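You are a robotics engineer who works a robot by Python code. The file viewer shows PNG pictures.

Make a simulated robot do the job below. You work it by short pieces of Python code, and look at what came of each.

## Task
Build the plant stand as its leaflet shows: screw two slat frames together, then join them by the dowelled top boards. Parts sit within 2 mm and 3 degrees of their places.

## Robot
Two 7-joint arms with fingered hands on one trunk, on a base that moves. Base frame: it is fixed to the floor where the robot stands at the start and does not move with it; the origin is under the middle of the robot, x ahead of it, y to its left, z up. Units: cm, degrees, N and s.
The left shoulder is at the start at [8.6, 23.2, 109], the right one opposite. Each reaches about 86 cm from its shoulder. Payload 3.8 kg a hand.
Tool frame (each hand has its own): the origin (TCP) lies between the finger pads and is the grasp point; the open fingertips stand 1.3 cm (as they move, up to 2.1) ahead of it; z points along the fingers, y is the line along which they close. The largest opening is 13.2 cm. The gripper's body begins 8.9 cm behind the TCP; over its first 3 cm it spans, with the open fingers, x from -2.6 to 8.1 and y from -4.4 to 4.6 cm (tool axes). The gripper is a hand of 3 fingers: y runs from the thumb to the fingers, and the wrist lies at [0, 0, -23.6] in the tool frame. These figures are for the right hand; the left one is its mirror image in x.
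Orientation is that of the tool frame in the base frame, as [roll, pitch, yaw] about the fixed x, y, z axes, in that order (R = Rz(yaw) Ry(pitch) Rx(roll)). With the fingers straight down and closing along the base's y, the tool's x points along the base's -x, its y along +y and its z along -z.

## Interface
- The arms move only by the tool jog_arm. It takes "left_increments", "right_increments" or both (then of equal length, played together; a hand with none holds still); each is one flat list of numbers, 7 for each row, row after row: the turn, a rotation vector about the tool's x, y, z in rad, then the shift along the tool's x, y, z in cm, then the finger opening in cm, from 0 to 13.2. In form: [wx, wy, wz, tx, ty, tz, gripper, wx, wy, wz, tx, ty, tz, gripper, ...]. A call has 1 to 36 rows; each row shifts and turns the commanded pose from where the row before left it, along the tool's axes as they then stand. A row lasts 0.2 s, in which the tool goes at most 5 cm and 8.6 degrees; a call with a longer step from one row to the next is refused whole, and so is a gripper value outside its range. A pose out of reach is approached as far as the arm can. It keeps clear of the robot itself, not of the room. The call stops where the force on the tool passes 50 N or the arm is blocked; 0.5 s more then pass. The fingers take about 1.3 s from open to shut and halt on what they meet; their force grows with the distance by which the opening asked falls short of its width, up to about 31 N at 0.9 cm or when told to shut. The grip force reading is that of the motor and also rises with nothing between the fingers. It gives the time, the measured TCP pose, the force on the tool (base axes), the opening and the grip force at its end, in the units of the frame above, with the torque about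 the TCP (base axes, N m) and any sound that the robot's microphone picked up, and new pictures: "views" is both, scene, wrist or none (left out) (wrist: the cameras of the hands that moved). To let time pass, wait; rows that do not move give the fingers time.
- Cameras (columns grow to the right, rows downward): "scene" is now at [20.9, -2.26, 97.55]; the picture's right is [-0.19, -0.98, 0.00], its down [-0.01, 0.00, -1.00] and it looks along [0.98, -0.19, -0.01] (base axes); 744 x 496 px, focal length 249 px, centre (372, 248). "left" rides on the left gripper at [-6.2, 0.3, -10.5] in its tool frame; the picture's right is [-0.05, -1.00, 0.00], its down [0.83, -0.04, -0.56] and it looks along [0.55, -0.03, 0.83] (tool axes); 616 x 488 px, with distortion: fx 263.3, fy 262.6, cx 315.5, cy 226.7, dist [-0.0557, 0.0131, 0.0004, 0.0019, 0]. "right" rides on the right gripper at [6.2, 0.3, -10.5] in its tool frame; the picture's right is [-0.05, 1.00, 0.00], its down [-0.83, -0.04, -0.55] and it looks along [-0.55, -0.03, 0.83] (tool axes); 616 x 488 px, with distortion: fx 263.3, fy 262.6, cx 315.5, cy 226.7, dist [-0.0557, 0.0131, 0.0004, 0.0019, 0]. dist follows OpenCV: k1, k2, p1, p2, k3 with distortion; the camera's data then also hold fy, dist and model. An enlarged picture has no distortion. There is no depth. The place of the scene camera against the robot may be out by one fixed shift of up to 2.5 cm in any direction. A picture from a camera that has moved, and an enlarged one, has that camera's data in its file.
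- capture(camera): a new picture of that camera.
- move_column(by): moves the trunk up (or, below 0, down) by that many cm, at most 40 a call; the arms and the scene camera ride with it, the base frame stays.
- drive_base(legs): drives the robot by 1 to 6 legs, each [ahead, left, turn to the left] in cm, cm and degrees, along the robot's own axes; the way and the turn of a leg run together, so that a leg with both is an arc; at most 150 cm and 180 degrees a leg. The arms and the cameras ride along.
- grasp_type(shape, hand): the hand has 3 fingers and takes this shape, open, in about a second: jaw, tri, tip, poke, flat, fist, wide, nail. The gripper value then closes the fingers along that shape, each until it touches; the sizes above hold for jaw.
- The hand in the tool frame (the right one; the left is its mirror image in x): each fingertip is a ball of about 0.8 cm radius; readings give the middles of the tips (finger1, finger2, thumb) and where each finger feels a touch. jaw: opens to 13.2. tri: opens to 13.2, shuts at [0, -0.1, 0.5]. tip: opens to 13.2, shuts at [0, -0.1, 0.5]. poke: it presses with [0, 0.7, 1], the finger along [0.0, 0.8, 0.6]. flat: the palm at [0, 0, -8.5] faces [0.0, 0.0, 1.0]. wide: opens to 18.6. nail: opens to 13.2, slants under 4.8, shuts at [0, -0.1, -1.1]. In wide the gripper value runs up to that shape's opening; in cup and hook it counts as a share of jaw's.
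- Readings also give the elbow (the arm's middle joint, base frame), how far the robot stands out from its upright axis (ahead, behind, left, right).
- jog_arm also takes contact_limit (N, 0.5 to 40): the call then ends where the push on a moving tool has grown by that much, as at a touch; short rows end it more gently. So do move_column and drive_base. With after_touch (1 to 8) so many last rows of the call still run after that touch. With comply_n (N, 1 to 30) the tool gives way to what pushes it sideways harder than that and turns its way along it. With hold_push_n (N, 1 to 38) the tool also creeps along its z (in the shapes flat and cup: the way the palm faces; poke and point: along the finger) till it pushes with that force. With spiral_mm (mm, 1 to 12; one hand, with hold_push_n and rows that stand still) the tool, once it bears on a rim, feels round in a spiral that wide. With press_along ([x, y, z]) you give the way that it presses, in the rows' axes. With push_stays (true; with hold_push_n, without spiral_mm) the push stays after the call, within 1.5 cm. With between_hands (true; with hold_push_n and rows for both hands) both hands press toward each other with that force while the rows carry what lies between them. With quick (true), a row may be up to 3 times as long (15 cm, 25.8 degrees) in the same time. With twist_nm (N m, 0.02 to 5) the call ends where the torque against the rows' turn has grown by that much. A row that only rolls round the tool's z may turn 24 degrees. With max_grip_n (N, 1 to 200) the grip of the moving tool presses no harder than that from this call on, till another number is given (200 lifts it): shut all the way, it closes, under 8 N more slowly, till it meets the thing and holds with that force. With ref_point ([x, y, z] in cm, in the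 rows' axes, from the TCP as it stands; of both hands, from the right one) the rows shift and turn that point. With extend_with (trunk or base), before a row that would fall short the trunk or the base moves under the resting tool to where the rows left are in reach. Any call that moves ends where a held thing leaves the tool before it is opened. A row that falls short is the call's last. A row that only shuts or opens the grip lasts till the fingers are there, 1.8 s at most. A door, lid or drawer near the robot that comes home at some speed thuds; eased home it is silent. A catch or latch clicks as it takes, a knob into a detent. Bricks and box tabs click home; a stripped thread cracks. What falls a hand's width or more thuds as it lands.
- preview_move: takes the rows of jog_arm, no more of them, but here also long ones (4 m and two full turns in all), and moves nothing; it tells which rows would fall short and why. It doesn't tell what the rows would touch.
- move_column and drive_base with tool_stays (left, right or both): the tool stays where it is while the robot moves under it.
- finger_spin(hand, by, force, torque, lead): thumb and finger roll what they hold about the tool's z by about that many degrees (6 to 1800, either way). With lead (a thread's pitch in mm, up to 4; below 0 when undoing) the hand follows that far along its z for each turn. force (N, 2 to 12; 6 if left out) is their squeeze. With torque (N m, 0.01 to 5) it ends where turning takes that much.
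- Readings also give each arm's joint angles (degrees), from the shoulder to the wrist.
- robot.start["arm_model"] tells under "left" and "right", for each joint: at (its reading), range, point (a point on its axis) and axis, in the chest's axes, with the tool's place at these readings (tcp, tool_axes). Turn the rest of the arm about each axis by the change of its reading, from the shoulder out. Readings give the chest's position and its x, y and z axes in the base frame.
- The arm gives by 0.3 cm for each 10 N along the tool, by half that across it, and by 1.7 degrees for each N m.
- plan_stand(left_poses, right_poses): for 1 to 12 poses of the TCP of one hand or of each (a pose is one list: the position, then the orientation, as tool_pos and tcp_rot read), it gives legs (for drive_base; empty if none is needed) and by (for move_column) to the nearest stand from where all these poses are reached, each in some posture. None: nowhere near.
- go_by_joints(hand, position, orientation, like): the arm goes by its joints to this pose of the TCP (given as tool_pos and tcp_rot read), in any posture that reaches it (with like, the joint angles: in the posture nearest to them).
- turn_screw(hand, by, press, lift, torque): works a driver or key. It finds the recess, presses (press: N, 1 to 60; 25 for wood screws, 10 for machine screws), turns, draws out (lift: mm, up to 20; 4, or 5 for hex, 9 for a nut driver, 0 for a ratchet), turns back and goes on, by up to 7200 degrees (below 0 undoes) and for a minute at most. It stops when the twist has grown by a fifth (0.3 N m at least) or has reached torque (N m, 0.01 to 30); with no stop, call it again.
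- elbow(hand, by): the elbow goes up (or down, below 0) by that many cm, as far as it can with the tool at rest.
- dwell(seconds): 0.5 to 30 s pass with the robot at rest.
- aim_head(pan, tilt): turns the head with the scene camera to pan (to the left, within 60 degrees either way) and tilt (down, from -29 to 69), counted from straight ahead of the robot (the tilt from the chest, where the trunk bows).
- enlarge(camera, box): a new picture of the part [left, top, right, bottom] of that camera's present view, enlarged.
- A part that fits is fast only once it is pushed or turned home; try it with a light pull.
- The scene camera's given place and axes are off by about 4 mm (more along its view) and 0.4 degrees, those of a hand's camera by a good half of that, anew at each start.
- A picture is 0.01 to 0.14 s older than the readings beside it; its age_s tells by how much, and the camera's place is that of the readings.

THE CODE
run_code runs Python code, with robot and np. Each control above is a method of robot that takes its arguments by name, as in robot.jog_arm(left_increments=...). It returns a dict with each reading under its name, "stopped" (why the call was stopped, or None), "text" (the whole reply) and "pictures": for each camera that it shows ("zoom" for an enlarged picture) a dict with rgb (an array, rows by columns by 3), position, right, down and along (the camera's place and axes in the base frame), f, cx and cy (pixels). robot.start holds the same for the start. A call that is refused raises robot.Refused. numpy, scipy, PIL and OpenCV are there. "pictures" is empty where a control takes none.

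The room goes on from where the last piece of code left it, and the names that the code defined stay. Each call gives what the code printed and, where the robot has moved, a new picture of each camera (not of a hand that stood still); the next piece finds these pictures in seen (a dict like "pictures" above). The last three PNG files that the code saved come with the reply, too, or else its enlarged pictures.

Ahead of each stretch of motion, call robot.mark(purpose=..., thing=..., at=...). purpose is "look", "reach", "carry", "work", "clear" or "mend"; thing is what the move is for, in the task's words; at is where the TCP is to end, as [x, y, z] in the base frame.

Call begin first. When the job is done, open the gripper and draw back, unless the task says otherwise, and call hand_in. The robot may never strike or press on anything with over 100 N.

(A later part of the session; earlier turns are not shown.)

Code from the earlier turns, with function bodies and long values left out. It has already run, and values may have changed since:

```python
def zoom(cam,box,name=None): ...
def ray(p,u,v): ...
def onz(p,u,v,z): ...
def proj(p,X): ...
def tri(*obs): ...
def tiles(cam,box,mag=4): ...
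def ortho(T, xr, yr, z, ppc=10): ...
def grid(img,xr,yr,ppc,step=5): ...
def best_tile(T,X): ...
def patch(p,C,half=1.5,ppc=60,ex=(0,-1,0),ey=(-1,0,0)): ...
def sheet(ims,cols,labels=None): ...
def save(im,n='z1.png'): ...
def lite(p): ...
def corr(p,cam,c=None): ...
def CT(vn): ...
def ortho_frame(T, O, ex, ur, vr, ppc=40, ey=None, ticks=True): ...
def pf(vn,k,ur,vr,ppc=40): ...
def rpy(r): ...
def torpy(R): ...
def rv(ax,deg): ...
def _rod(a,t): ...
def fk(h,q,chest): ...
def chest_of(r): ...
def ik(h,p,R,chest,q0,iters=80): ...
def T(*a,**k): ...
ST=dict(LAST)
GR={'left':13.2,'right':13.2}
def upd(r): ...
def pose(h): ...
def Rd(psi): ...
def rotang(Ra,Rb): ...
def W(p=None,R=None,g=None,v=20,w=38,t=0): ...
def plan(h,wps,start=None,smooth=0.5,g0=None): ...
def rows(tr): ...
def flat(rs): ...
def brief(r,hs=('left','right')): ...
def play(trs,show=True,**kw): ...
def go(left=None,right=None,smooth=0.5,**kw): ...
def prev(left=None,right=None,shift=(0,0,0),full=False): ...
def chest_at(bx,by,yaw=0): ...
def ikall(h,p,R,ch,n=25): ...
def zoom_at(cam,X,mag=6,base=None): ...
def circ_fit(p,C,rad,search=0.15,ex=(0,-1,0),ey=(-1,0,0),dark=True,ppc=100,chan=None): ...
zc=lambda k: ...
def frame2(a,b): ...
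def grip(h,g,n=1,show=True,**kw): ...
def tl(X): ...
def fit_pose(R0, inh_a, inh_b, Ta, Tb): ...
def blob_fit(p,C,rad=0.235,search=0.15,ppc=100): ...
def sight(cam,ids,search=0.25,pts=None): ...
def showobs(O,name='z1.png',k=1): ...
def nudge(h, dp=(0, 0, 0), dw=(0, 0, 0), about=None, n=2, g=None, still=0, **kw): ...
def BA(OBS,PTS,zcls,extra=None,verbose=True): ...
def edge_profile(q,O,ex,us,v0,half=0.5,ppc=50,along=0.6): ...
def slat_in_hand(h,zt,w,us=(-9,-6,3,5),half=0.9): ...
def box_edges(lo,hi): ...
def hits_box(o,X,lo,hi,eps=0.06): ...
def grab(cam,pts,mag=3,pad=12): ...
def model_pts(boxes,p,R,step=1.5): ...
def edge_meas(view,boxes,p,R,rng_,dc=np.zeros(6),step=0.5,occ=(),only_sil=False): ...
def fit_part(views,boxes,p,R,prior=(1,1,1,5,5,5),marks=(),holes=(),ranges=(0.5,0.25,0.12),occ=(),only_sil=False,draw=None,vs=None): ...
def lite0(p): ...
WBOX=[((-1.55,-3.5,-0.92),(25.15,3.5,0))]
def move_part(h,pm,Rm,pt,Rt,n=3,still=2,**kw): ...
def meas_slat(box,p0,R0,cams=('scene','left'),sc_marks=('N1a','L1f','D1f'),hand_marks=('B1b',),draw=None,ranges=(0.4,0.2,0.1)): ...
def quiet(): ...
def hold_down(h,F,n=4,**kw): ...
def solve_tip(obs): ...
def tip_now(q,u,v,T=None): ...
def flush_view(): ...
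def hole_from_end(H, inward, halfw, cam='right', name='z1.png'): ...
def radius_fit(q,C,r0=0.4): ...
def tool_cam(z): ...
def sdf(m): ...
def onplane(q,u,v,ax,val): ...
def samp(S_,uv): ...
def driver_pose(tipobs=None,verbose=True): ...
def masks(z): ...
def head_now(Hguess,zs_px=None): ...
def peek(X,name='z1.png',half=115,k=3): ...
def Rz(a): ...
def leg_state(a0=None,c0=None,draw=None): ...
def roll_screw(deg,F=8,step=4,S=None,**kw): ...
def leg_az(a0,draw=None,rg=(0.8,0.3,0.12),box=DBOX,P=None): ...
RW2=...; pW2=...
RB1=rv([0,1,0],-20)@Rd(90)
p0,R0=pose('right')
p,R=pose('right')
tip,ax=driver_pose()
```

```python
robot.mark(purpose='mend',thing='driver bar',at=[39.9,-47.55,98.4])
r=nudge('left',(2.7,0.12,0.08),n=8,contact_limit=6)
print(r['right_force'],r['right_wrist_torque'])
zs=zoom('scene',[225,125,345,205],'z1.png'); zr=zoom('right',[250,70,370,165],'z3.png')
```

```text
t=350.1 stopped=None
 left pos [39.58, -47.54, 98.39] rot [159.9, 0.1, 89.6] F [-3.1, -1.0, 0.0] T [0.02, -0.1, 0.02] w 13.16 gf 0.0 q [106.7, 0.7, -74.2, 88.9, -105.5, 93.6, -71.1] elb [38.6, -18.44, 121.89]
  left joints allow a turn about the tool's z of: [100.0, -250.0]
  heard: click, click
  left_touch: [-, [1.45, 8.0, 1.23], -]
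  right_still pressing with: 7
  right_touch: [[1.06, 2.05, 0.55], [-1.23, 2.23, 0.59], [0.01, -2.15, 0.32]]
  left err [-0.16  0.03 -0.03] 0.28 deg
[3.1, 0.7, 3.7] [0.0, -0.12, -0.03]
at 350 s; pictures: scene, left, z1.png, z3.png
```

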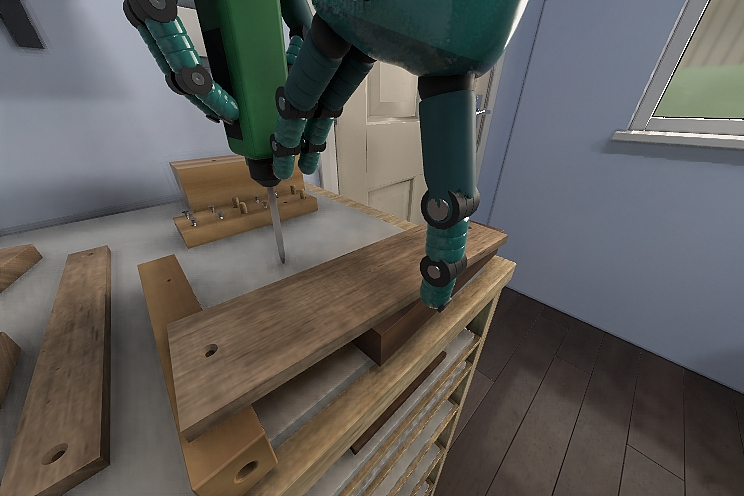

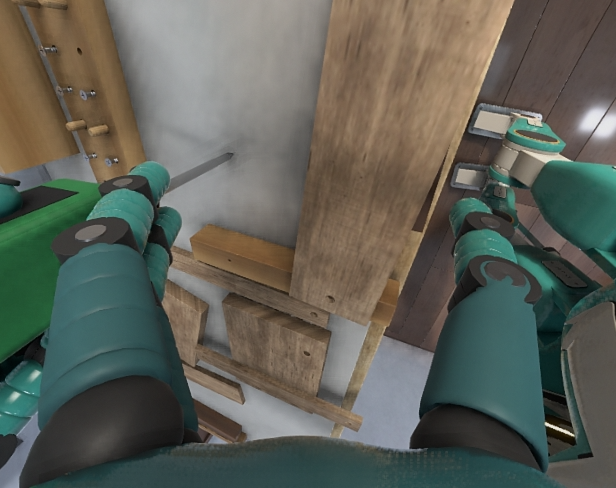

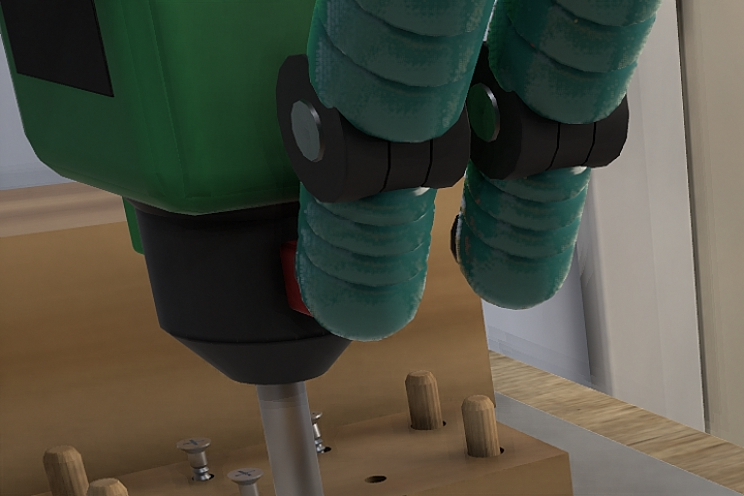

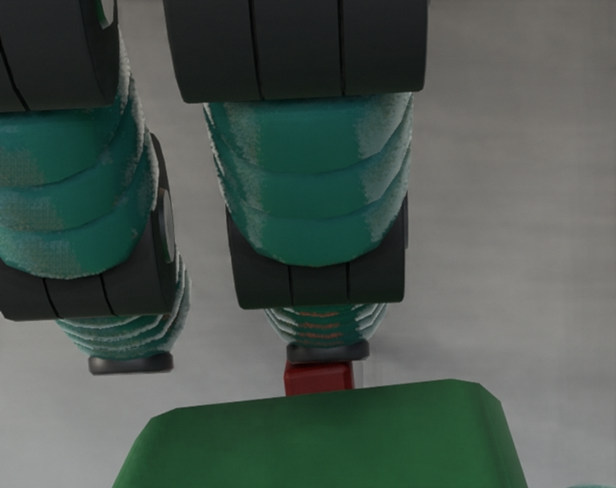

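```python
robot.mark(purpose='mend',thing='wide slat',at=[38.3,-46.5,93.4])
pr,Rr=pose('right'); p,R=pose('left')
RP=rv([0,1,0],-5)@Rd(88)
wl=[W(p+[-1.2,0,0],None,13.2,v=5),W([38.2,-46.8,95.3],RP,10.5,v=6,w=20),W([38.2,-46.6,93.4],RP,9.5,v=5)]
wr=[W(None,None,0,t=0.3),W(pr+[0.3,0,2],None,0,v=8),W([49.5,-54,110.8],Rd(180),0,v=12),W([48.5,-59.5,110.8],Rd(180),0,v=12)]
r=go(left=wl,right=wr,smooth=0.3)
p,R=pose('right'); tip,ax=driver_pose(); print('tip world',p+R@tip,'axis',R@ax)
pW,RW=meas_slat(WBOX,pW2,RW2,sc_marks=('N1a',),hand_marks=('N1a',),ranges=(1.0,0.6,0.3,0.1),draw='z2.png'); print(pW)
```

```text
t=352.7 stopped=None
 left pos [38.43, -46.71, 93.26] rot [175.0, -0.3, 88.2] F [-0.9, -0.6, -0.2] T [0.01, -0.02, -0.03] w 9.45 gf 0.0 q [98.5, 1.2, -74.2, 83.6, -98.7, 89.9, -80.4] elb [39.43, -17.17, 117.83]
 right pos [48.3, -59.41, 110.74] rot [179.9, -0.4, -180.0] F [0.5, 1.0, -2.5] T [0.0, 0.0, 0.0] w 3.62 gf 31.2 q [89.4, 82.9, -58.9, 105.4, -73.3, 102.4, 135.9] elb [26.53, -78.22, 127.11]
  left joints allow a turn about the tool's z of: [90.0, -260.0]
  right joints allow a turn about the tool's z of: [30.0, -310.0]
  right_touch: [[1.1, 2.03, 0.46], [-1.21, 2.17, 0.56], [0.03, -2.13, 0.24]]
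  left err [ 0.23 -0.11 -0.14] 0.23 deg
  right err [-0.2   0.09 -0.06] 0.41 deg
driver shift [-0.11  0.03 -0.47 -1.32 -1.1  -0.17] tip [-0.59  0.05 15.18] axis deg [-0.86  0.49] rms 5.01
tip world [ 48.78 -59.33  95.56] axis [ 0.01  0.01 -1.  ]
fit n [143, 80] mad [0.006, 0.005] sd [0.02 0.02 0.02 0.06 0.12 0.05] view corr [[0.01, 0.01, -0.01, -0.01, 0.0, -0.01], [-0.04, 0.09, 0.12, -0.07, 0.04, 0.02]]
err a [-0.63  0.02  0.04] err b [ 0.34 -0.08 -0.02] rpy [ 0.17 -0.05 83.43]
[ 36.81 -60.52  93.92]
at 353 s; pictures: scene, right, left, z2.png
```

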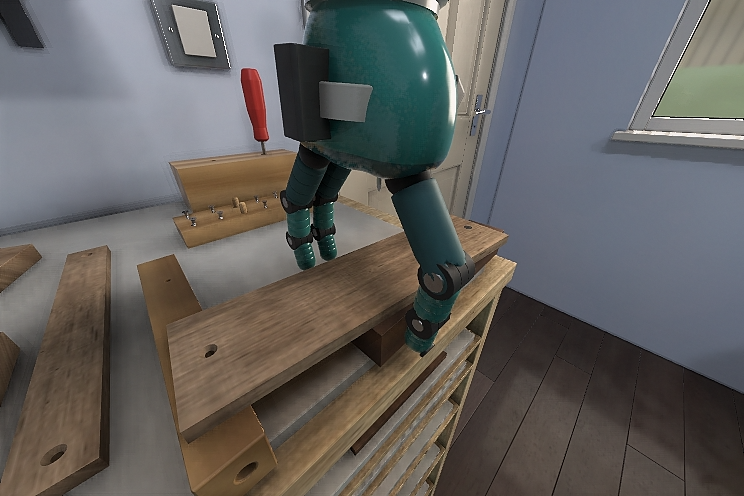

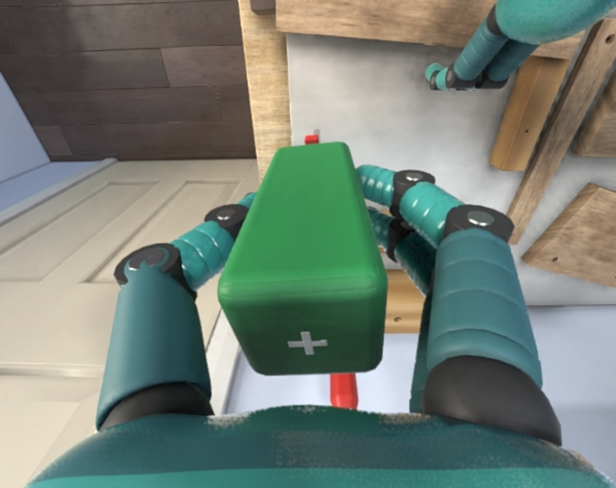

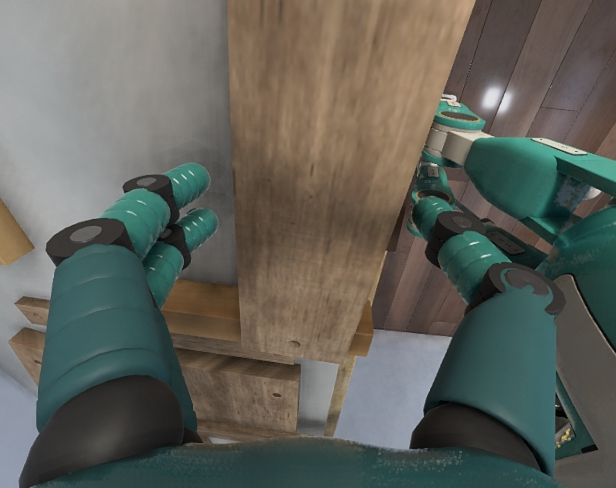

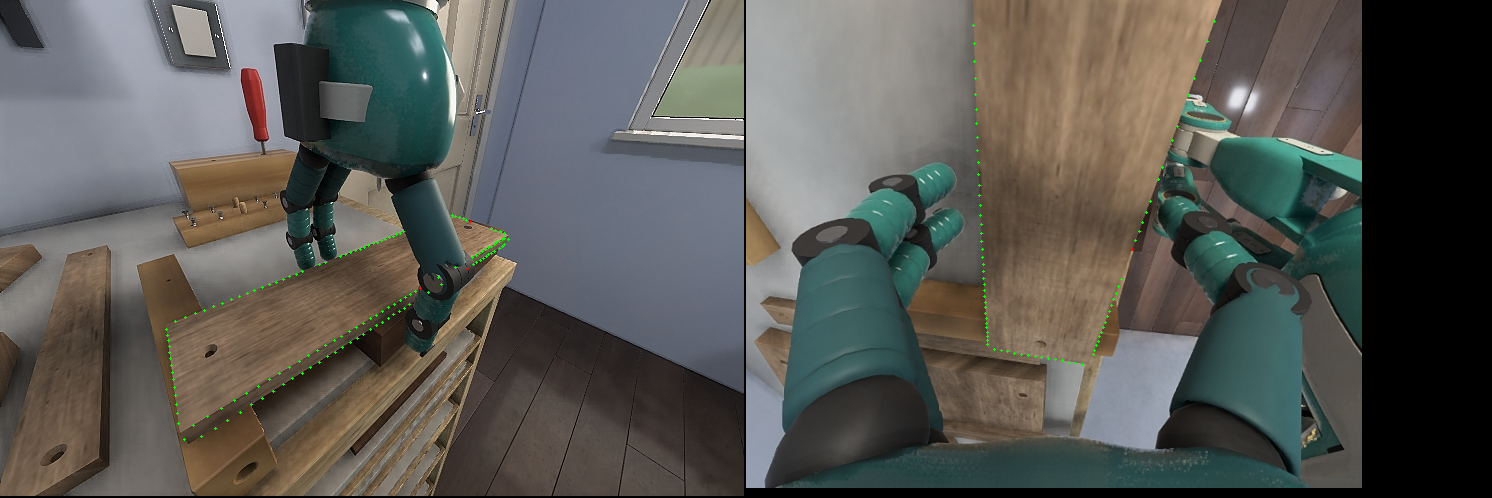

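```python
robot.mark(purpose='mend',thing='wide slat',at=[49.0,-45.7,93.4])
r=grip('left',0,max_grip_n=16)
p,R=pose('left')
r=go(left=[W([49.0,-45.7,p[2]+0.05],rv([0,0,1],3)@R,0,v=8)],smooth=0.4)
pW,RW=meas_slat(WBOX,np.array([48.4,-59.55,93.92]),Rz(87.4),sc_marks=('N1a',),hand_marks=('N1b',),ranges=(1.0,0.6,0.3,0.1),draw='z2.png'); print(pW)
```

```text
t=355.2 stopped=None
 left pos [38.3, -46.66, 93.31] rot [174.9, -0.4, 88.2] F [0.3, -0.4, -0.5] T [0.0, -0.05, 0.03] w 6.22 gf 16.2 q [98.4, 1.3, -74.2, 83.8, -98.7, 89.9, -80.3] elb [39.16, -16.89, 117.63]
  left joints allow a turn about the tool's z of: [90.0, -260.0]
  left_touch: [[-1.08, 3.14, 0.41], [1.23, 3.22, 0.41], [0.03, -3.78, 0.08]]
  right_touch: [[1.18, 2.09, 0.47], [-1.2, 2.15, 0.54], [-0.03, -2.12, 0.31]]
  tips [[-1.17, 3.62, 0.52], [1.22, 3.63, 0.48], [0.0, -4.24, 0.34]]
t=357.5 stopped=None
 left pos [49.19, -45.8, 93.26] rot [175.3, -0.5, 91.0] F [-0.1, 0.0, -0.5] T [-0.03, -0.01, -0.05] w 6.15 gf 16.0 q [99.3, 1.4, -74.0, 62.6, -97.2, 87.4, -98.4] elb [39.36, -17.09, 118.14]
  left joints allow a turn about the tool's z of: [70.0, -290.0]
  left_touch: [[-1.13, 3.02, 0.39], [1.24, 3.22, 0.46], [0.02, -3.82, -0.16]]
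  right_touch: [[1.08, 2.09, 0.57], [-1.11, 2.17, 0.57], [-0.01, -2.13, 0.4]]
  left err [ 0.19 -0.1  -0.1 ] 0.46 deg
fit n [157, 75] mad [0.004, 0.004] sd [0.03 0.02 0.02 0.05 0.09 0.07] view corr [[0.01, 0.01, -0.0, -0.0, 0.01, -0.01], [-0.08, 0.1, 0.14, -0.13, 0.03, 0.08]]
err a [-0.13 -0.13  0.02] err b [-0.17 -0.12  0.11] rpy [ 1.25 -0.22 87.49]
[ 48.27 -59.68  93.94]
at 358 s; pictures: scene, left, z2.png
```

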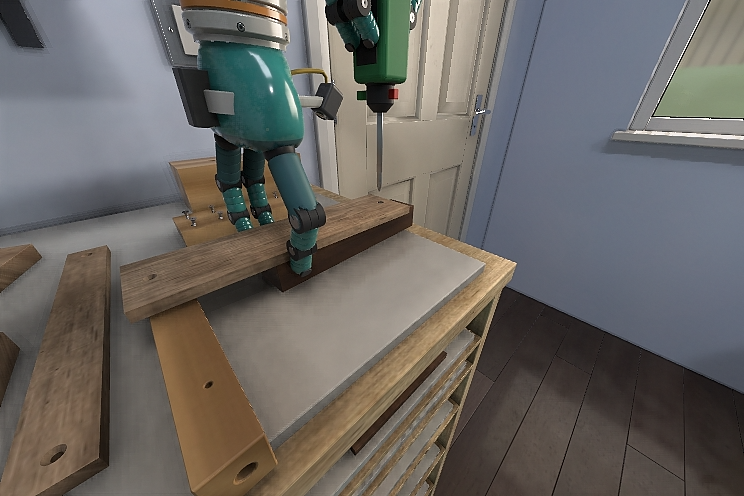

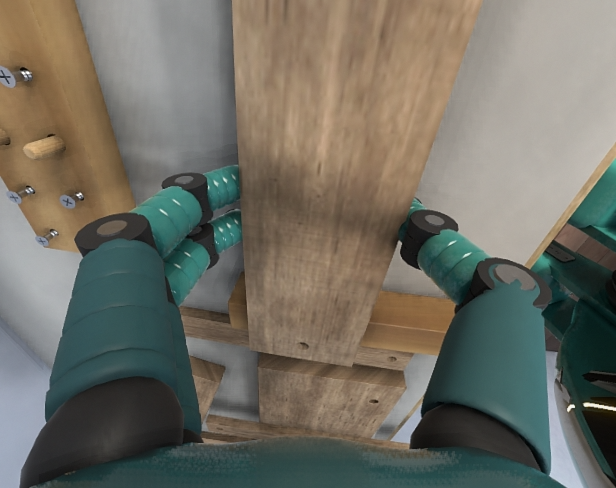

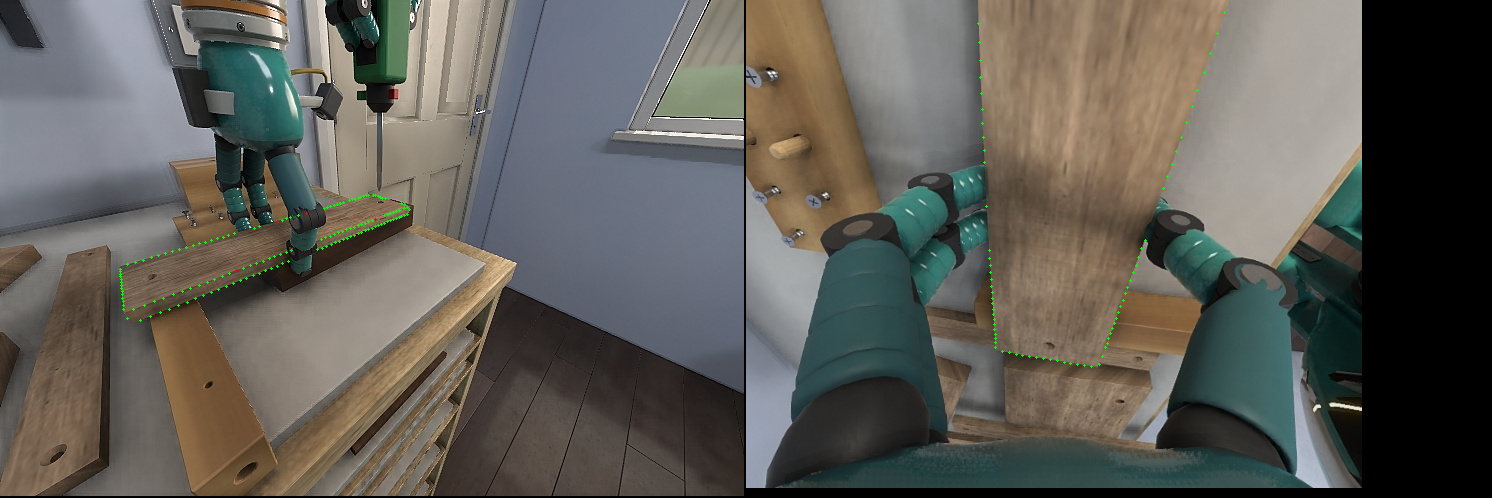

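```python
q=peek([48.4,-59.6,94.7],half=100,k=3); zr=zoom('right',[262,85,365,166],'z2.png'); 
zl=zoom_at('left',[48.3,-59.6,94.5]); print(zl is None)
print(proj(q,pW), proj(corr(zr,'right'),pW))
```

```text
True
[[322.68 405.97]] [[309.64 258.75]]
at 358 s; pictures: z1.png, z2.png
```

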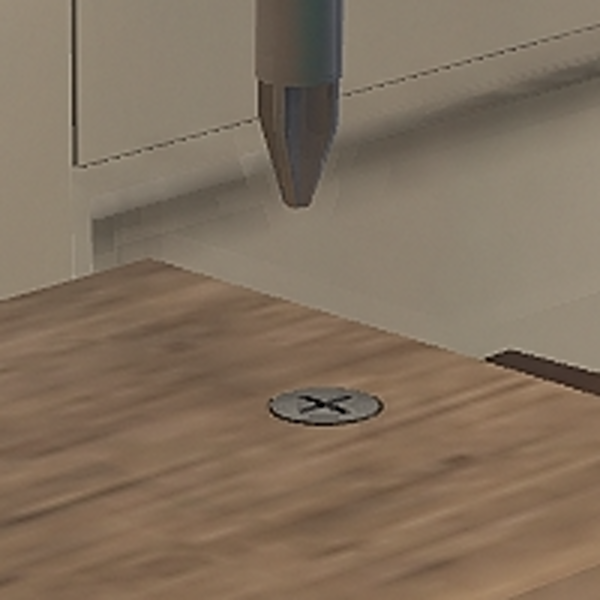

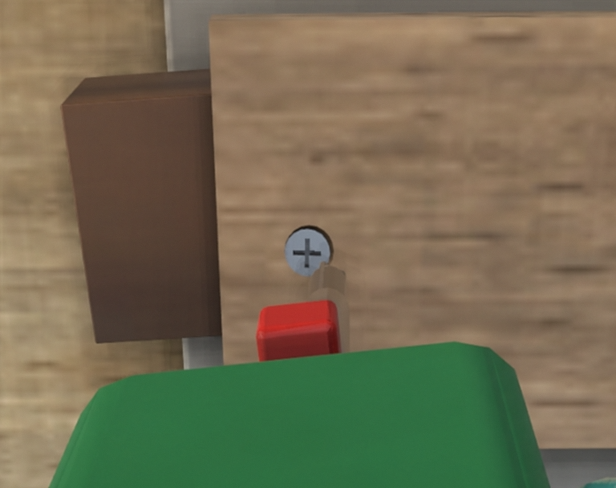

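```python
b=corr(zr,'right')
T_=tri((q,297,207),(b,331,268)); S_=tri((q,325,406),(b,308,253)); print(T_,S_)
p,R=pose('right'); TIP=R.T@(T_[0]-p); print('TIP',TIP)
d=S_[0]-T_[0]; print(d)
robot.mark(purpose='mend',thing='screw',at=(p+d).round(1).tolist())
r=go(right=[W(p+[d[0],d[1],-1.2],R,0,v=3)],smooth=0.3)
q=peek([48.3,-59.65,94.2],half=80,k=4); zr=zoom('right',[262,85,365,166],'z2.png')
```

```text
(array([ 48.12, -59.27,  95.51]), [0.045, 0.045]) (array([ 48.2 , -59.68,  93.95]), [0.037, 0.037])
TIP [ 0.09  0.15 15.24]
[ 0.08 -0.4  -1.56]
t=358.8 stopped=None
 right pos [48.55, -59.8, 109.34] rot [-180.0, -0.4, -180.0] F [-0.3, 0.6, -3.8] T [0.01, -0.04, 0.01] w 3.63 gf 31.5 q [87.8, 83.1, -59.4, 105.8, -74.4, 100.9, 135.4] elb [26.57, -78.6, 126.81]
  right joints allow a turn about the tool's z of: [40.0, -310.0]
  left_touch: [[-1.08, 3.01, 0.41], [1.23, 3.17, 0.51], [-0.01, -3.89, -0.25]]
  right_touch: [[1.15, 2.09, 0.45], [-1.23, 2.26, 0.65], [0.02, -2.11, 0.31]]
  right err [ 0.15  0.02 -0.21] 0.00 deg
at 359 s; pictures: scene, right, z1.png, z2.png
```

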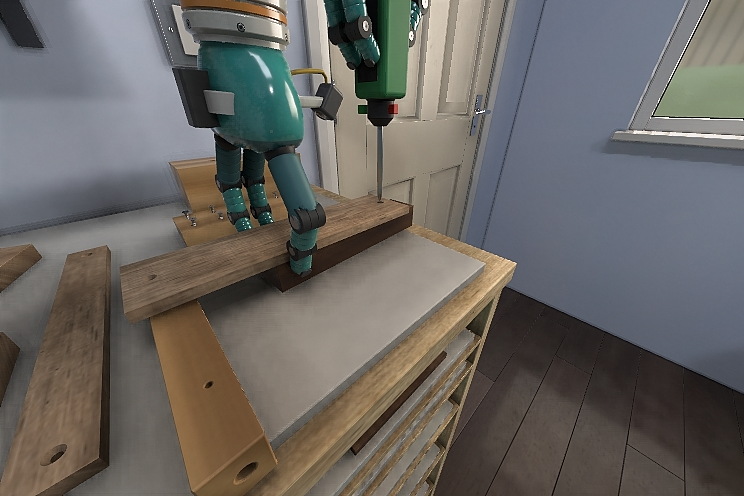

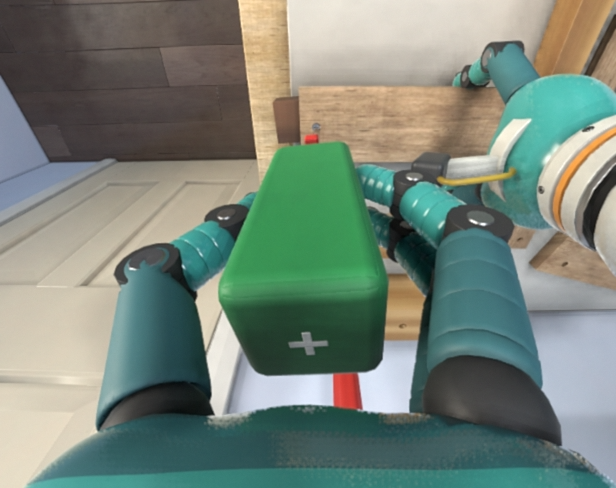

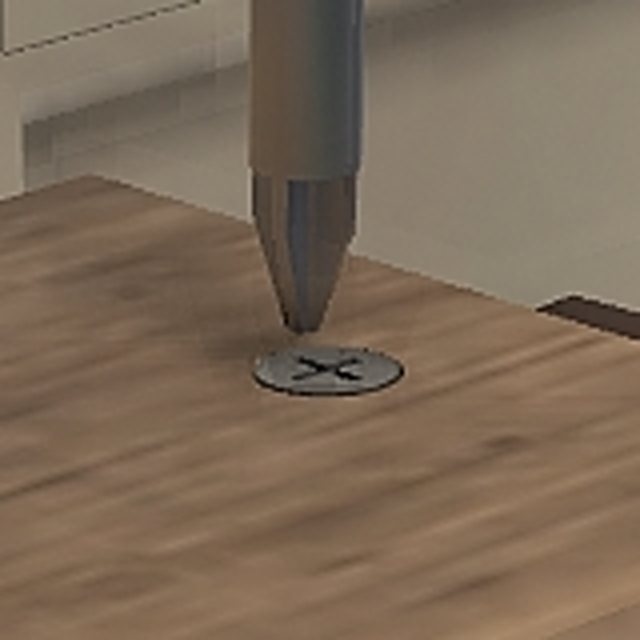

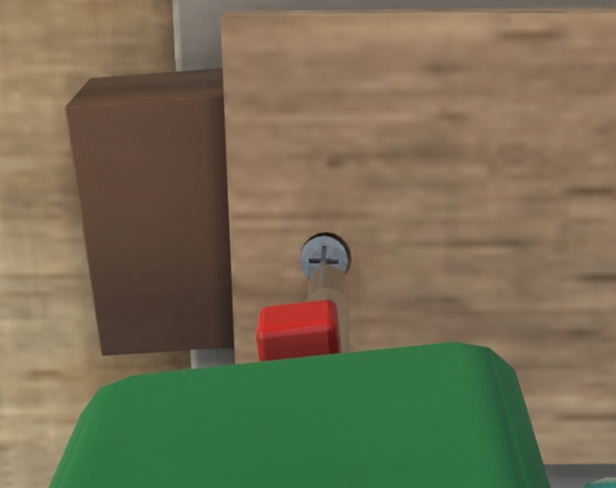

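```python
r=nudge('right',(-0.1,-0.08,-0.05),n=1,show=False)
r=nudge('right',(0,0,-0.6),n=4,contact_limit=3)
q=peek([48.3,-59.65,94.2],half=80,k=4,name='z2.png')
p,R=pose('right'); print(p+R@TIP)
```

```text
t=360.9 stopped=stopped in row 4 (right hand): the force on the tool changed by as much as was asked; the commanded pose now lies on the row's line, as far along as the tool got
 right pos [48.41, -59.89, 109.08] rot [-180.0, -0.5, -180.0] F [0.2, 0.1, -2.4] T [0.04, -0.01, 0.0] w 3.63 gf 30.7 q [87.4, 83.3, -59.4, 106.1, -74.5, 100.5, 135.2] elb [26.15, -78.54, 126.65]
  right joints allow a turn about the tool's z of: [30.0, -310.0]
  stopped in row 4 (right hand): the force on the tool changed by as much as was asked; the commanded pose now lies on the row's line, as far along as the tool got
  left_touch: [[-1.06, 2.98, 0.4], [1.24, 3.28, 0.36], [0.03, -3.92, -0.19]]
  right_touch: [[1.12, 2.15, 0.5], [-1.2, 2.19, 0.62], [0.05, -2.1, 0.27]]
  right err [-0.12  0.01  0.31] 0.10 deg
[ 48.18 -59.74  93.84]
at 361 s; pictures: scene, z2.png
```

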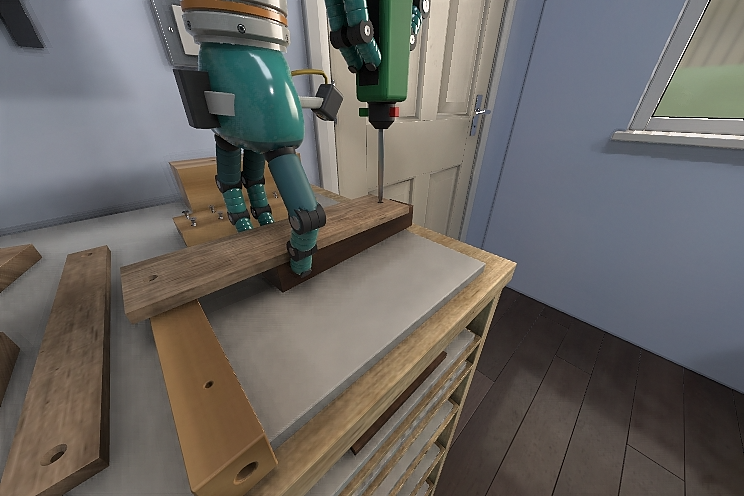

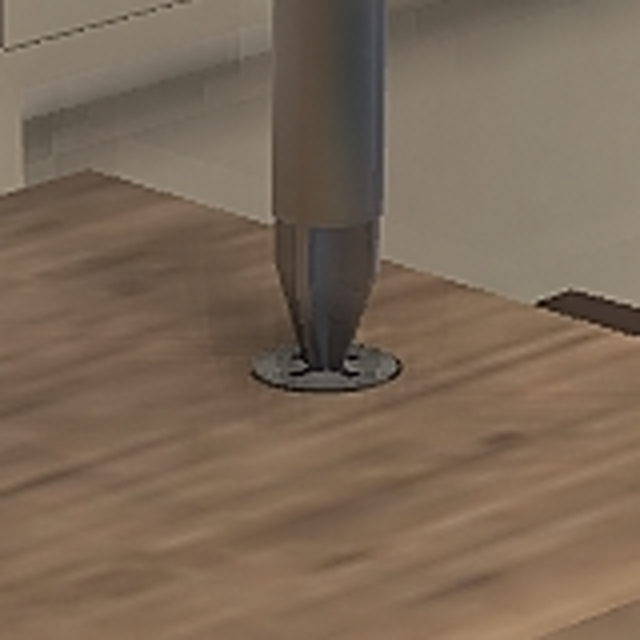

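```python
p,R=pose('right')
tr=[(p+[0,0,dz],R,0) for dz in (0,-0.45,-0.8,-0.8,-0.8,-0.75,0.0,0.7)]
r=play({'right':tr}); print(r['left_force'],r['left_wrist_torque'],r['left_grip_width'])
q=peek([48.3,-59.65,94.2],half=80,k=4,name='z2.png')
```

```text
t=363.2 stopped=None
 right pos [48.32, -59.96, 109.73] rot [-180.0, -0.4, -180.0] F [-1.1, 0.1, -2.5] T [-0.05, -0.02, 0.04] w 3.63 gf 31.1 q [87.9, 83.5, -58.9, 106.1, -74.0, 101.4, 135.4] elb [26.34, -78.57, 126.81]
  right joints allow a turn about the tool's z of: [30.0, -310.0]
  left_touch: [[-1.12, 3.01, 0.37], [1.21, 3.22, 0.37], [0.02, -3.95, -0.31]]
  right_touch: [[1.15, 2.06, 0.54], [-1.17, 2.22, 0.6], [0.03, -2.06, 0.26]]
  right err [-0.09 -0.07 -0.05] 0.10 deg
[0.2, -0.1, -0.6] [-0.01, -0.05, -0.02] 6.14
at 364 s; pictures: scene, right, z2.png
```

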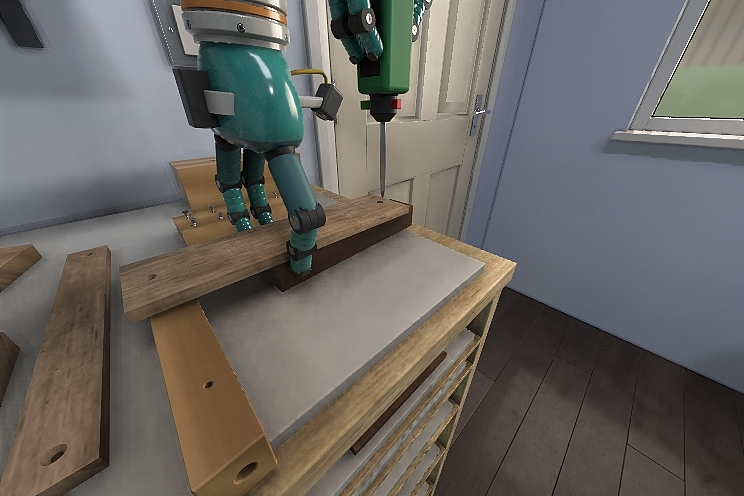

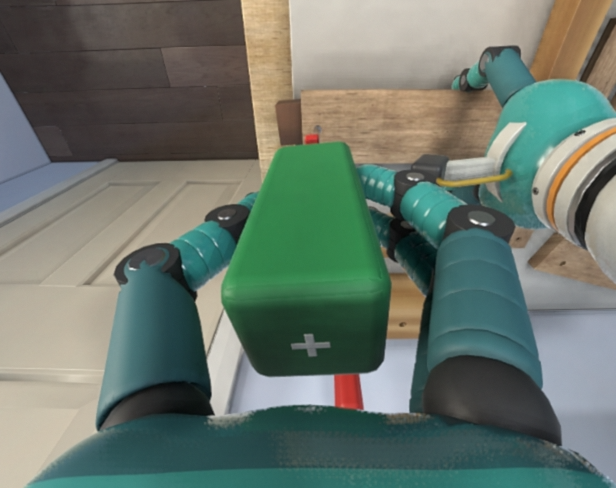

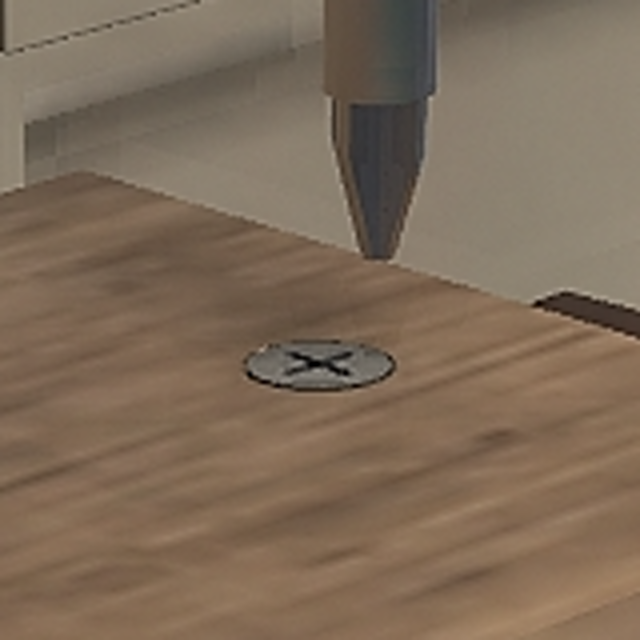

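```python
zr=zoom('right',[262,85,365,166],'z2.png'); q=peek([48.3,-59.65,94.2],half=80,k=4,name='z1.png')
print(ST['text'][-600:])
```

```text
right_fingertips: [[1.2, 2.6, 0.51], [-1.09, 2.72, 0.54], [-0.01, -2.61, 0.36]]
right_touch: [[1.15, 2.06, 0.54], [-1.17, 2.22, 0.6], [0.03, -2.06, 0.26]]
right_joint angles: [87.9, 83.5, -58.9, 106.1, -74.0, 101.4, 135.4]
right_elbow: [26.34, -78.57, 126.81]
right joints allow a turn about the tool's z of: [30.0, -310.0]
trunk travel left (down, up): [-48.0, 0.1]
robot x, y, heading: [6.93, -28.06, 0.2]
stands out: [48.6, 28.0, 31.7, 57.6]
chest position: [5.3, -27.99, 118.16]
chest axes: [[0.9916, 0.0017, -0.129], [-0.0017, 1.0, 0.0001], [0.129, 0.0001, 0.9916]]
head pan, tilt: [-45.8, 30.1]
at 364 s; pictures: z2.png, z1.png
```

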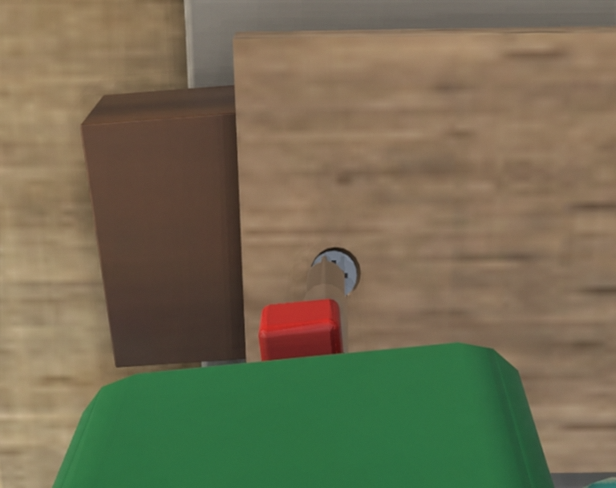

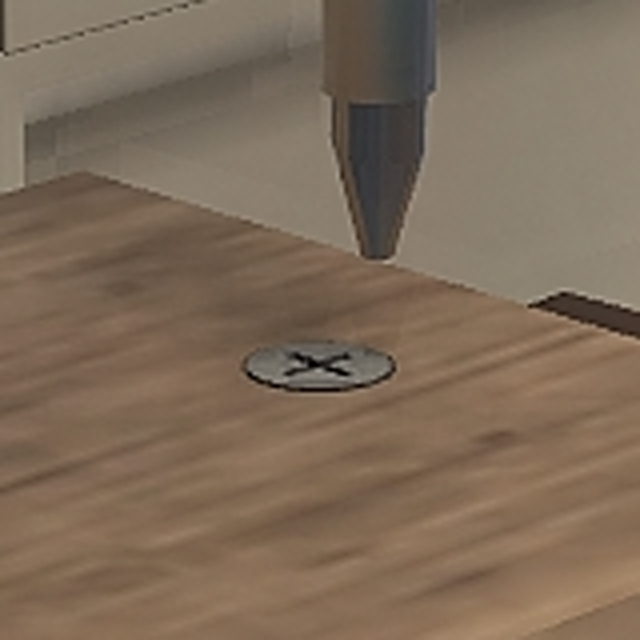

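```python
b=corr(zr,'right')
T_=tri((q,376,260),(b,325,258)); S_=tri((q,320,365),(b,335,273)); print(T_,S_)
p,R=pose('right'); TIP=R.T@(T_[0]-p); d=S_[0]-T_[0]; print(TIP,d)
r=nudge('right',(d[0],d[1],-0.3),n=2,show=False)
r=nudge('right',(0,0,-0.7),n=4,contact_limit=3)
q=peek([48.3,-59.65,94.2],half=80,k=4,name='z2.png')
```

```text
(array([ 47.92, -59.8 ,  94.59]), [0.124, 0.124]) (array([ 48.26, -59.69,  93.96]), [0.075, 0.075])
[ 0.3   0.16 15.14] [ 0.35  0.12 -0.63]
t=366.0 stopped=stopped in row 4 (right hand): the force on the tool changed by as much as was asked; the commanded pose now lies on the row's line, as far along as the tool got
 right pos [48.66, -59.75, 108.98] rot [-180.0, -0.5, 179.9] F [-0.2, 0.1, -1.7] T [-0.04, 0.02, -0.01] w 3.63 gf 30.6 q [87.2, 82.8, -59.3, 105.6, -74.9, 100.6, 135.3] elb [26.31, -78.36, 126.61]
  right joints allow a turn about the tool's z of: [30.0, -310.0]
  stopped in row 4 (right hand): the force on the tool changed by as much as was asked; the commanded pose now lies on the row's line, as far along as the tool got
  left_touch: [[-1.11, 3.0, 0.4], [1.23, 3.25, 0.46], [0.03, -3.88, -0.26]]
  right_touch: [[1.14, 2.14, 0.46], [-1.18, 2.25, 0.51], [-0.07, -1.94, 0.28]]
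  right err [-0.03  0.03  0.22] 0.14 deg
at 366 s; pictures: scene, right, z2.png
```

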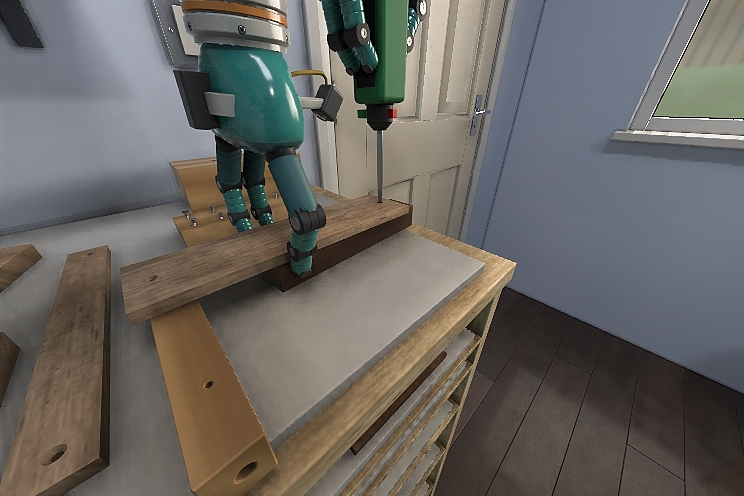

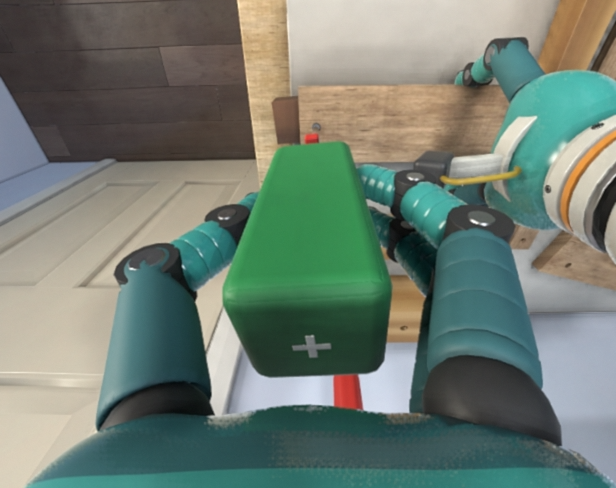

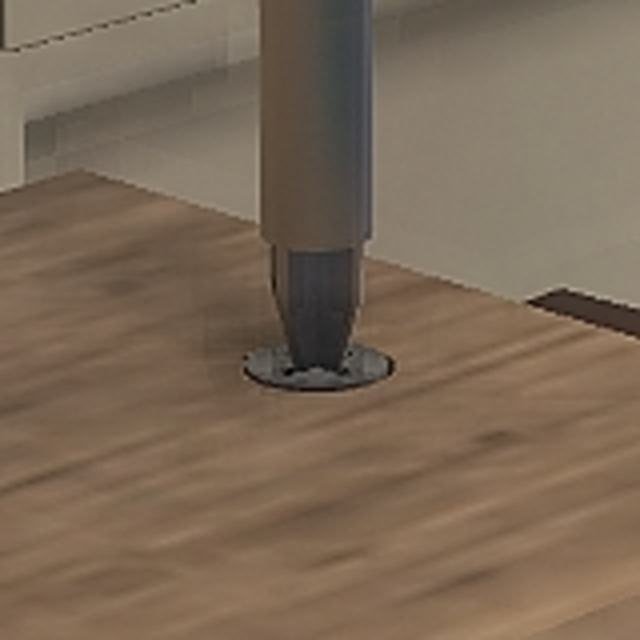

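```python
def push(h,F,n,along=(0,0,-1.),**kw):
    p,R=pose(h); r=upd(robot.jog_arm(**{h+'_increments':[0,0,0,0,0,0,GR[h]]*n},hold_push_n=F,press_along=(R.T@np.array(along,float)).round(4).tolist(),**kw)); return r
p0,_=pose('right')
r=push('right',20,6); r1=r
r=nudge('right',(0,0,0.6),n=1,show=False)
brief(r1); brief(r,('right',))
q=peek([48.3,-59.65,94.2],half=80,k=4,name='z2.png')
```

```text
t=368.8 stopped=None
 left pos [48.9, -45.67, 93.2] rot [175.3, -0.3, 91.1] F [-1.0, -2.7, 0.5] T [-0.05, 0.09, 0.0] w 5.85 gf 15.9 q [99.0, 1.2, -74.2, 62.4, -97.2, 87.3, -98.4] elb [39.24, -17.19, 118.15]
 right pos [48.8, -59.78, 108.86] rot [-179.9, 0.1, 179.5] F [1.1, -0.2, 18.8] T [-0.05, 0.04, -0.24] w 3.75 gf 31.3 q [86.8, 82.8, -59.2, 105.9, -75.4, 100.0, 135.8] elb [26.06, -78.36, 126.45]
  right joints allow a turn about the tool's z of: [30.0, -310.0]
  left_touch: [[-1.11, 3.04, 0.09], [1.21, 3.05, 0.03], [-0.02, -3.93, -0.44]]
  right_touch: [[1.03, 2.16, 0.47], [-1.21, 2.22, 0.54], [0.03, -2.06, 0.31]]
t=369.5 stopped=None
 right pos [48.87, -59.78, 108.84] rot [-179.8, -0.2, 179.6] F [0.7, -0.2, 7.3] T [-0.04, 0.0, -0.16] w 3.79 gf 30.9 q [87.1, 82.8, -59.1, 105.7, -75.1, 100.4, 135.7] elb [26.26, -78.54, 126.47]
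  right joints allow a turn about the tool's z of: [30.0, -310.0]
  left_touch: [[-1.14, 3.01, 0.04], [1.14, 3.09, -0.01], [0.01, -3.96, -0.45]]
  right_touch: [[1.1, 2.2, 0.51], [-1.2, 2.24, 0.56], [0.04, -2.07, 0.29]]
at 370 s; pictures: scene, left, z2.png
```

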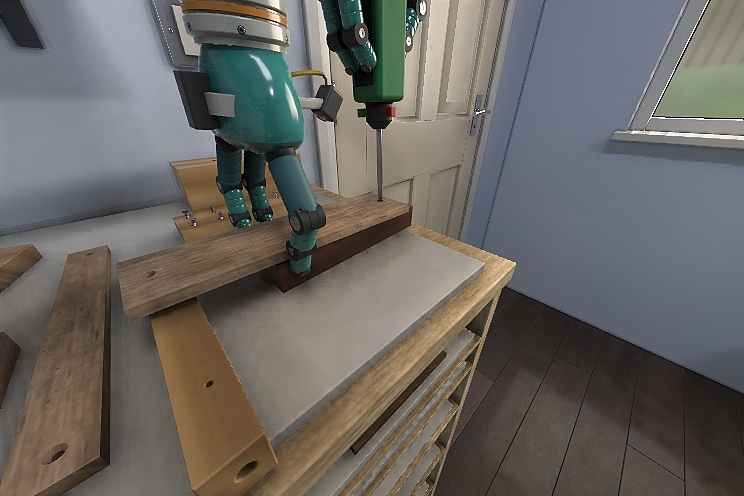

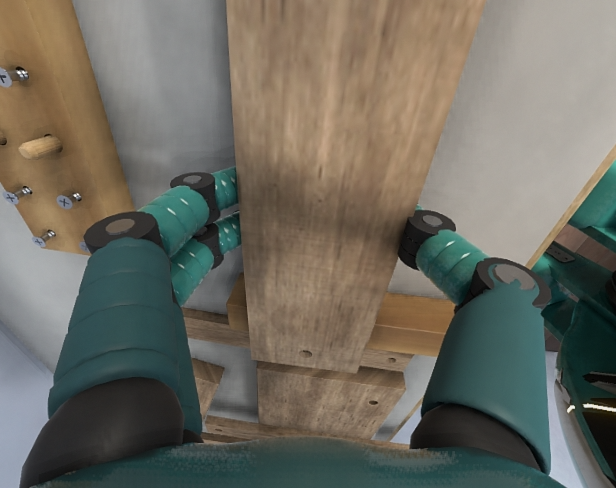

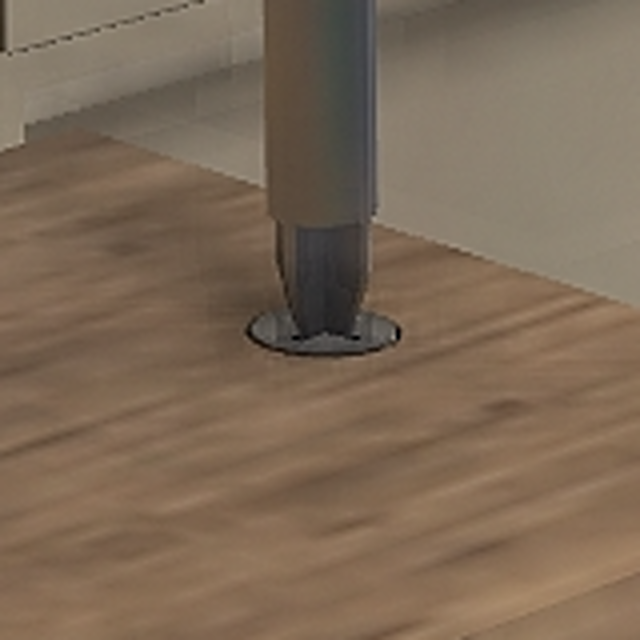

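```python
robot.mark(purpose='mend',thing='wide slat',at=[49.1,-40.4,93.95])
pr,Rr=pose('right'); p,R=pose('left')
RL=Rd(87.5)
r=go(right=[W(pr+[0,0,2.5],Rd(180),0,v=5)],left=[W(None,None,0,t=0.4),W(p+[0,0,0.2],None,8.6,t=0.6),W([49.1,-40.5,93.95],RL,8.6,v=7)],smooth=0.3)
pW,RW=meas_slat(WBOX,np.array([48.3,-59.65,93.92]),Rz(87.4),sc_marks=('N1a',),hand_marks=('N1b',),ranges=(1.0,0.6,0.3,0.1)); print(pW)
q=peek([48.3,-59.65,94.2],half=160,k=2,name='z2.png')
```

```text
t=372.3 stopped=None
 left pos [49.41, -40.5, 93.89] rot [179.8, 0.1, 87.4] F [0.3, 0.0, 0.5] T [0.01, 0.02, 0.0] w 8.77 gf 0.1 q [96.3, 10.7, -72.6, 71.7, -93.5, 89.5, -103.0] elb [41.08, -11.39, 118.15]
 right pos [48.83, -59.76, 110.87] rot [179.8, -0.2, -179.6] F [0.5, -0.4, -3.2] T [-0.03, 0.01, -0.01] w 3.73 gf 30.6 q [88.9, 82.6, -58.2, 104.1, -73.8, 102.8, 134.7] elb [26.78, -78.41, 126.91]
  left joints allow a turn about the tool's z of: [70.0, -280.0]
  right joints allow a turn about the tool's z of: [40.0, -310.0]
  right_touch: [[1.11, 2.22, 0.41], [-1.21, 2.18, 0.62], [0.01, -1.98, 0.26]]
  left err [ 0.31  0.   -0.06] 0.24 deg
  right err [-0.04  0.02 -0.47] 0.49 deg
fit n [144, 66] mad [0.009, 0.01] sd [0.05 0.05 0.03 0.07 0.11 0.11] view corr [[-0.02, 0.02, -0.0, -0.01, -0.02, -0.01], [0.42, -0.36, -0.58, 0.29, -0.1, 0.29]]
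err a [0.11 0.59 0.28] err b [-0.75  0.61  0.18] rpy [ 0.87  0.24 89.48]
[ 48.41 -59.06  94.2 ]
at 372 s; pictures: scene, right, left, z2.png
```

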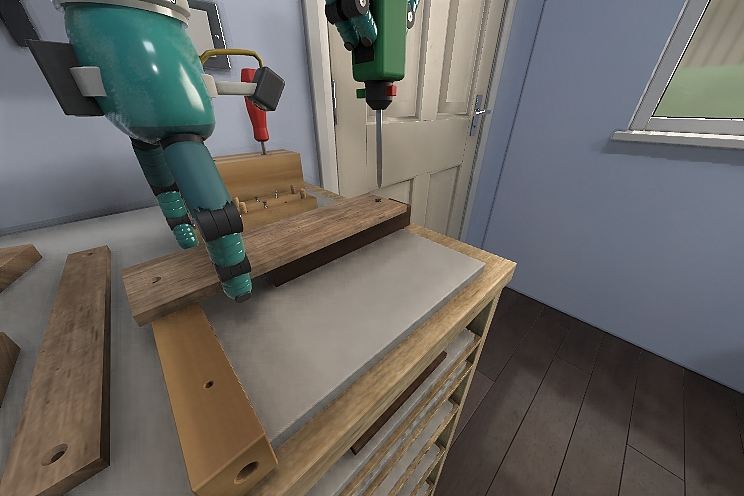

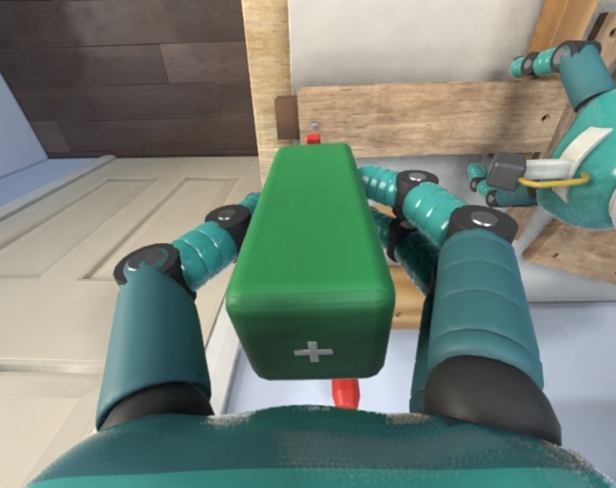

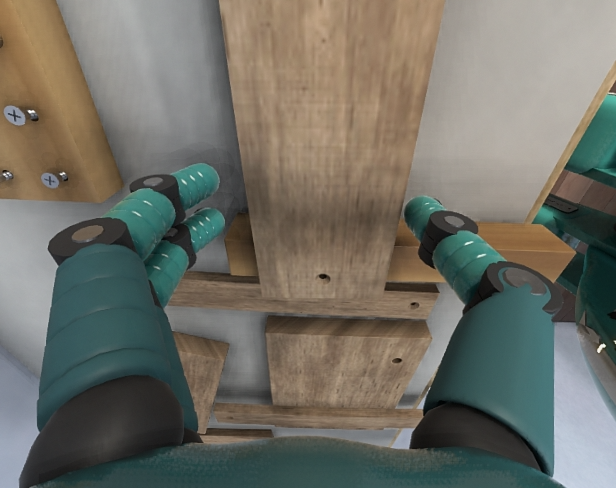

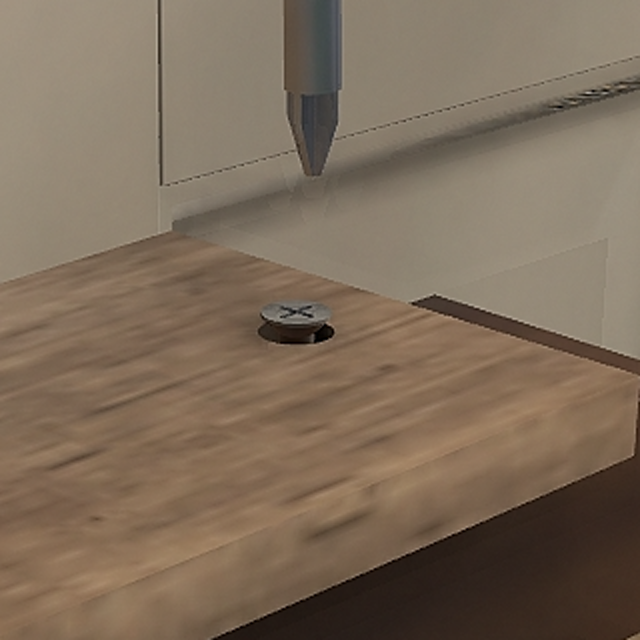

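```python
robot.mark(purpose='mend',thing='dark leg',at=[38.6,-40.5,93.95])
r=grip('left',0,max_grip_n=14)
p,R=pose('left')
r=go(left=[W([38.7,-40.5,p[2]+0.05],R,0,v=6)],smooth=0.4)
```

```text
t=373.8 stopped=None
 left pos [49.35, -40.45, 94.11] rot [179.9, 0.0, 87.4] F [0.7, -0.7, 0.8] T [0.04, -0.01, 0.03] w 6.86 gf 5.2 q [96.3, 10.8, -72.6, 71.9, -93.4, 89.5, -102.8] elb [41.08, -11.39, 118.15]
  left joints allow a turn about the tool's z of: [70.0, -280.0]
  left_touch: [-, [1.12, 3.08, 0.68], [0.04, -3.87, 0.43]]
  right_touch: [[1.1, 2.11, 0.48], [-1.15, 2.16, 0.64], [-0.01, -2.07, 0.27]]
  tips [[-1.23, 3.98, 0.57], [1.23, 3.78, 0.64], [0.01, -4.72, 0.46]]
t=376.5 stopped=None
 left pos [38.62, -40.51, 93.94] rot [179.8, 0.0, 87.7] F [-0.4, 0.0, 0.3] T [0.01, -0.02, 0.08] w 6.43 gf 13.9 q [95.3, 12.2, -73.4, 94.5, -93.9, 90.1, -81.6] elb [41.06, -10.68, 117.66]
  left joints allow a turn about the tool's z of: [90.0, -260.0]
  left_touch: [[-1.19, 3.23, 0.51], [1.03, 3.1, 0.5], [0.0, -3.83, 0.41]]
  right_touch: [[1.13, 2.11, 0.42], [-1.18, 2.24, 0.57], [0.01, -2.0, 0.28]]
  left err [-0.08 -0.01 -0.22] 0.32 deg
at 377 s; pictures: scene, left
```

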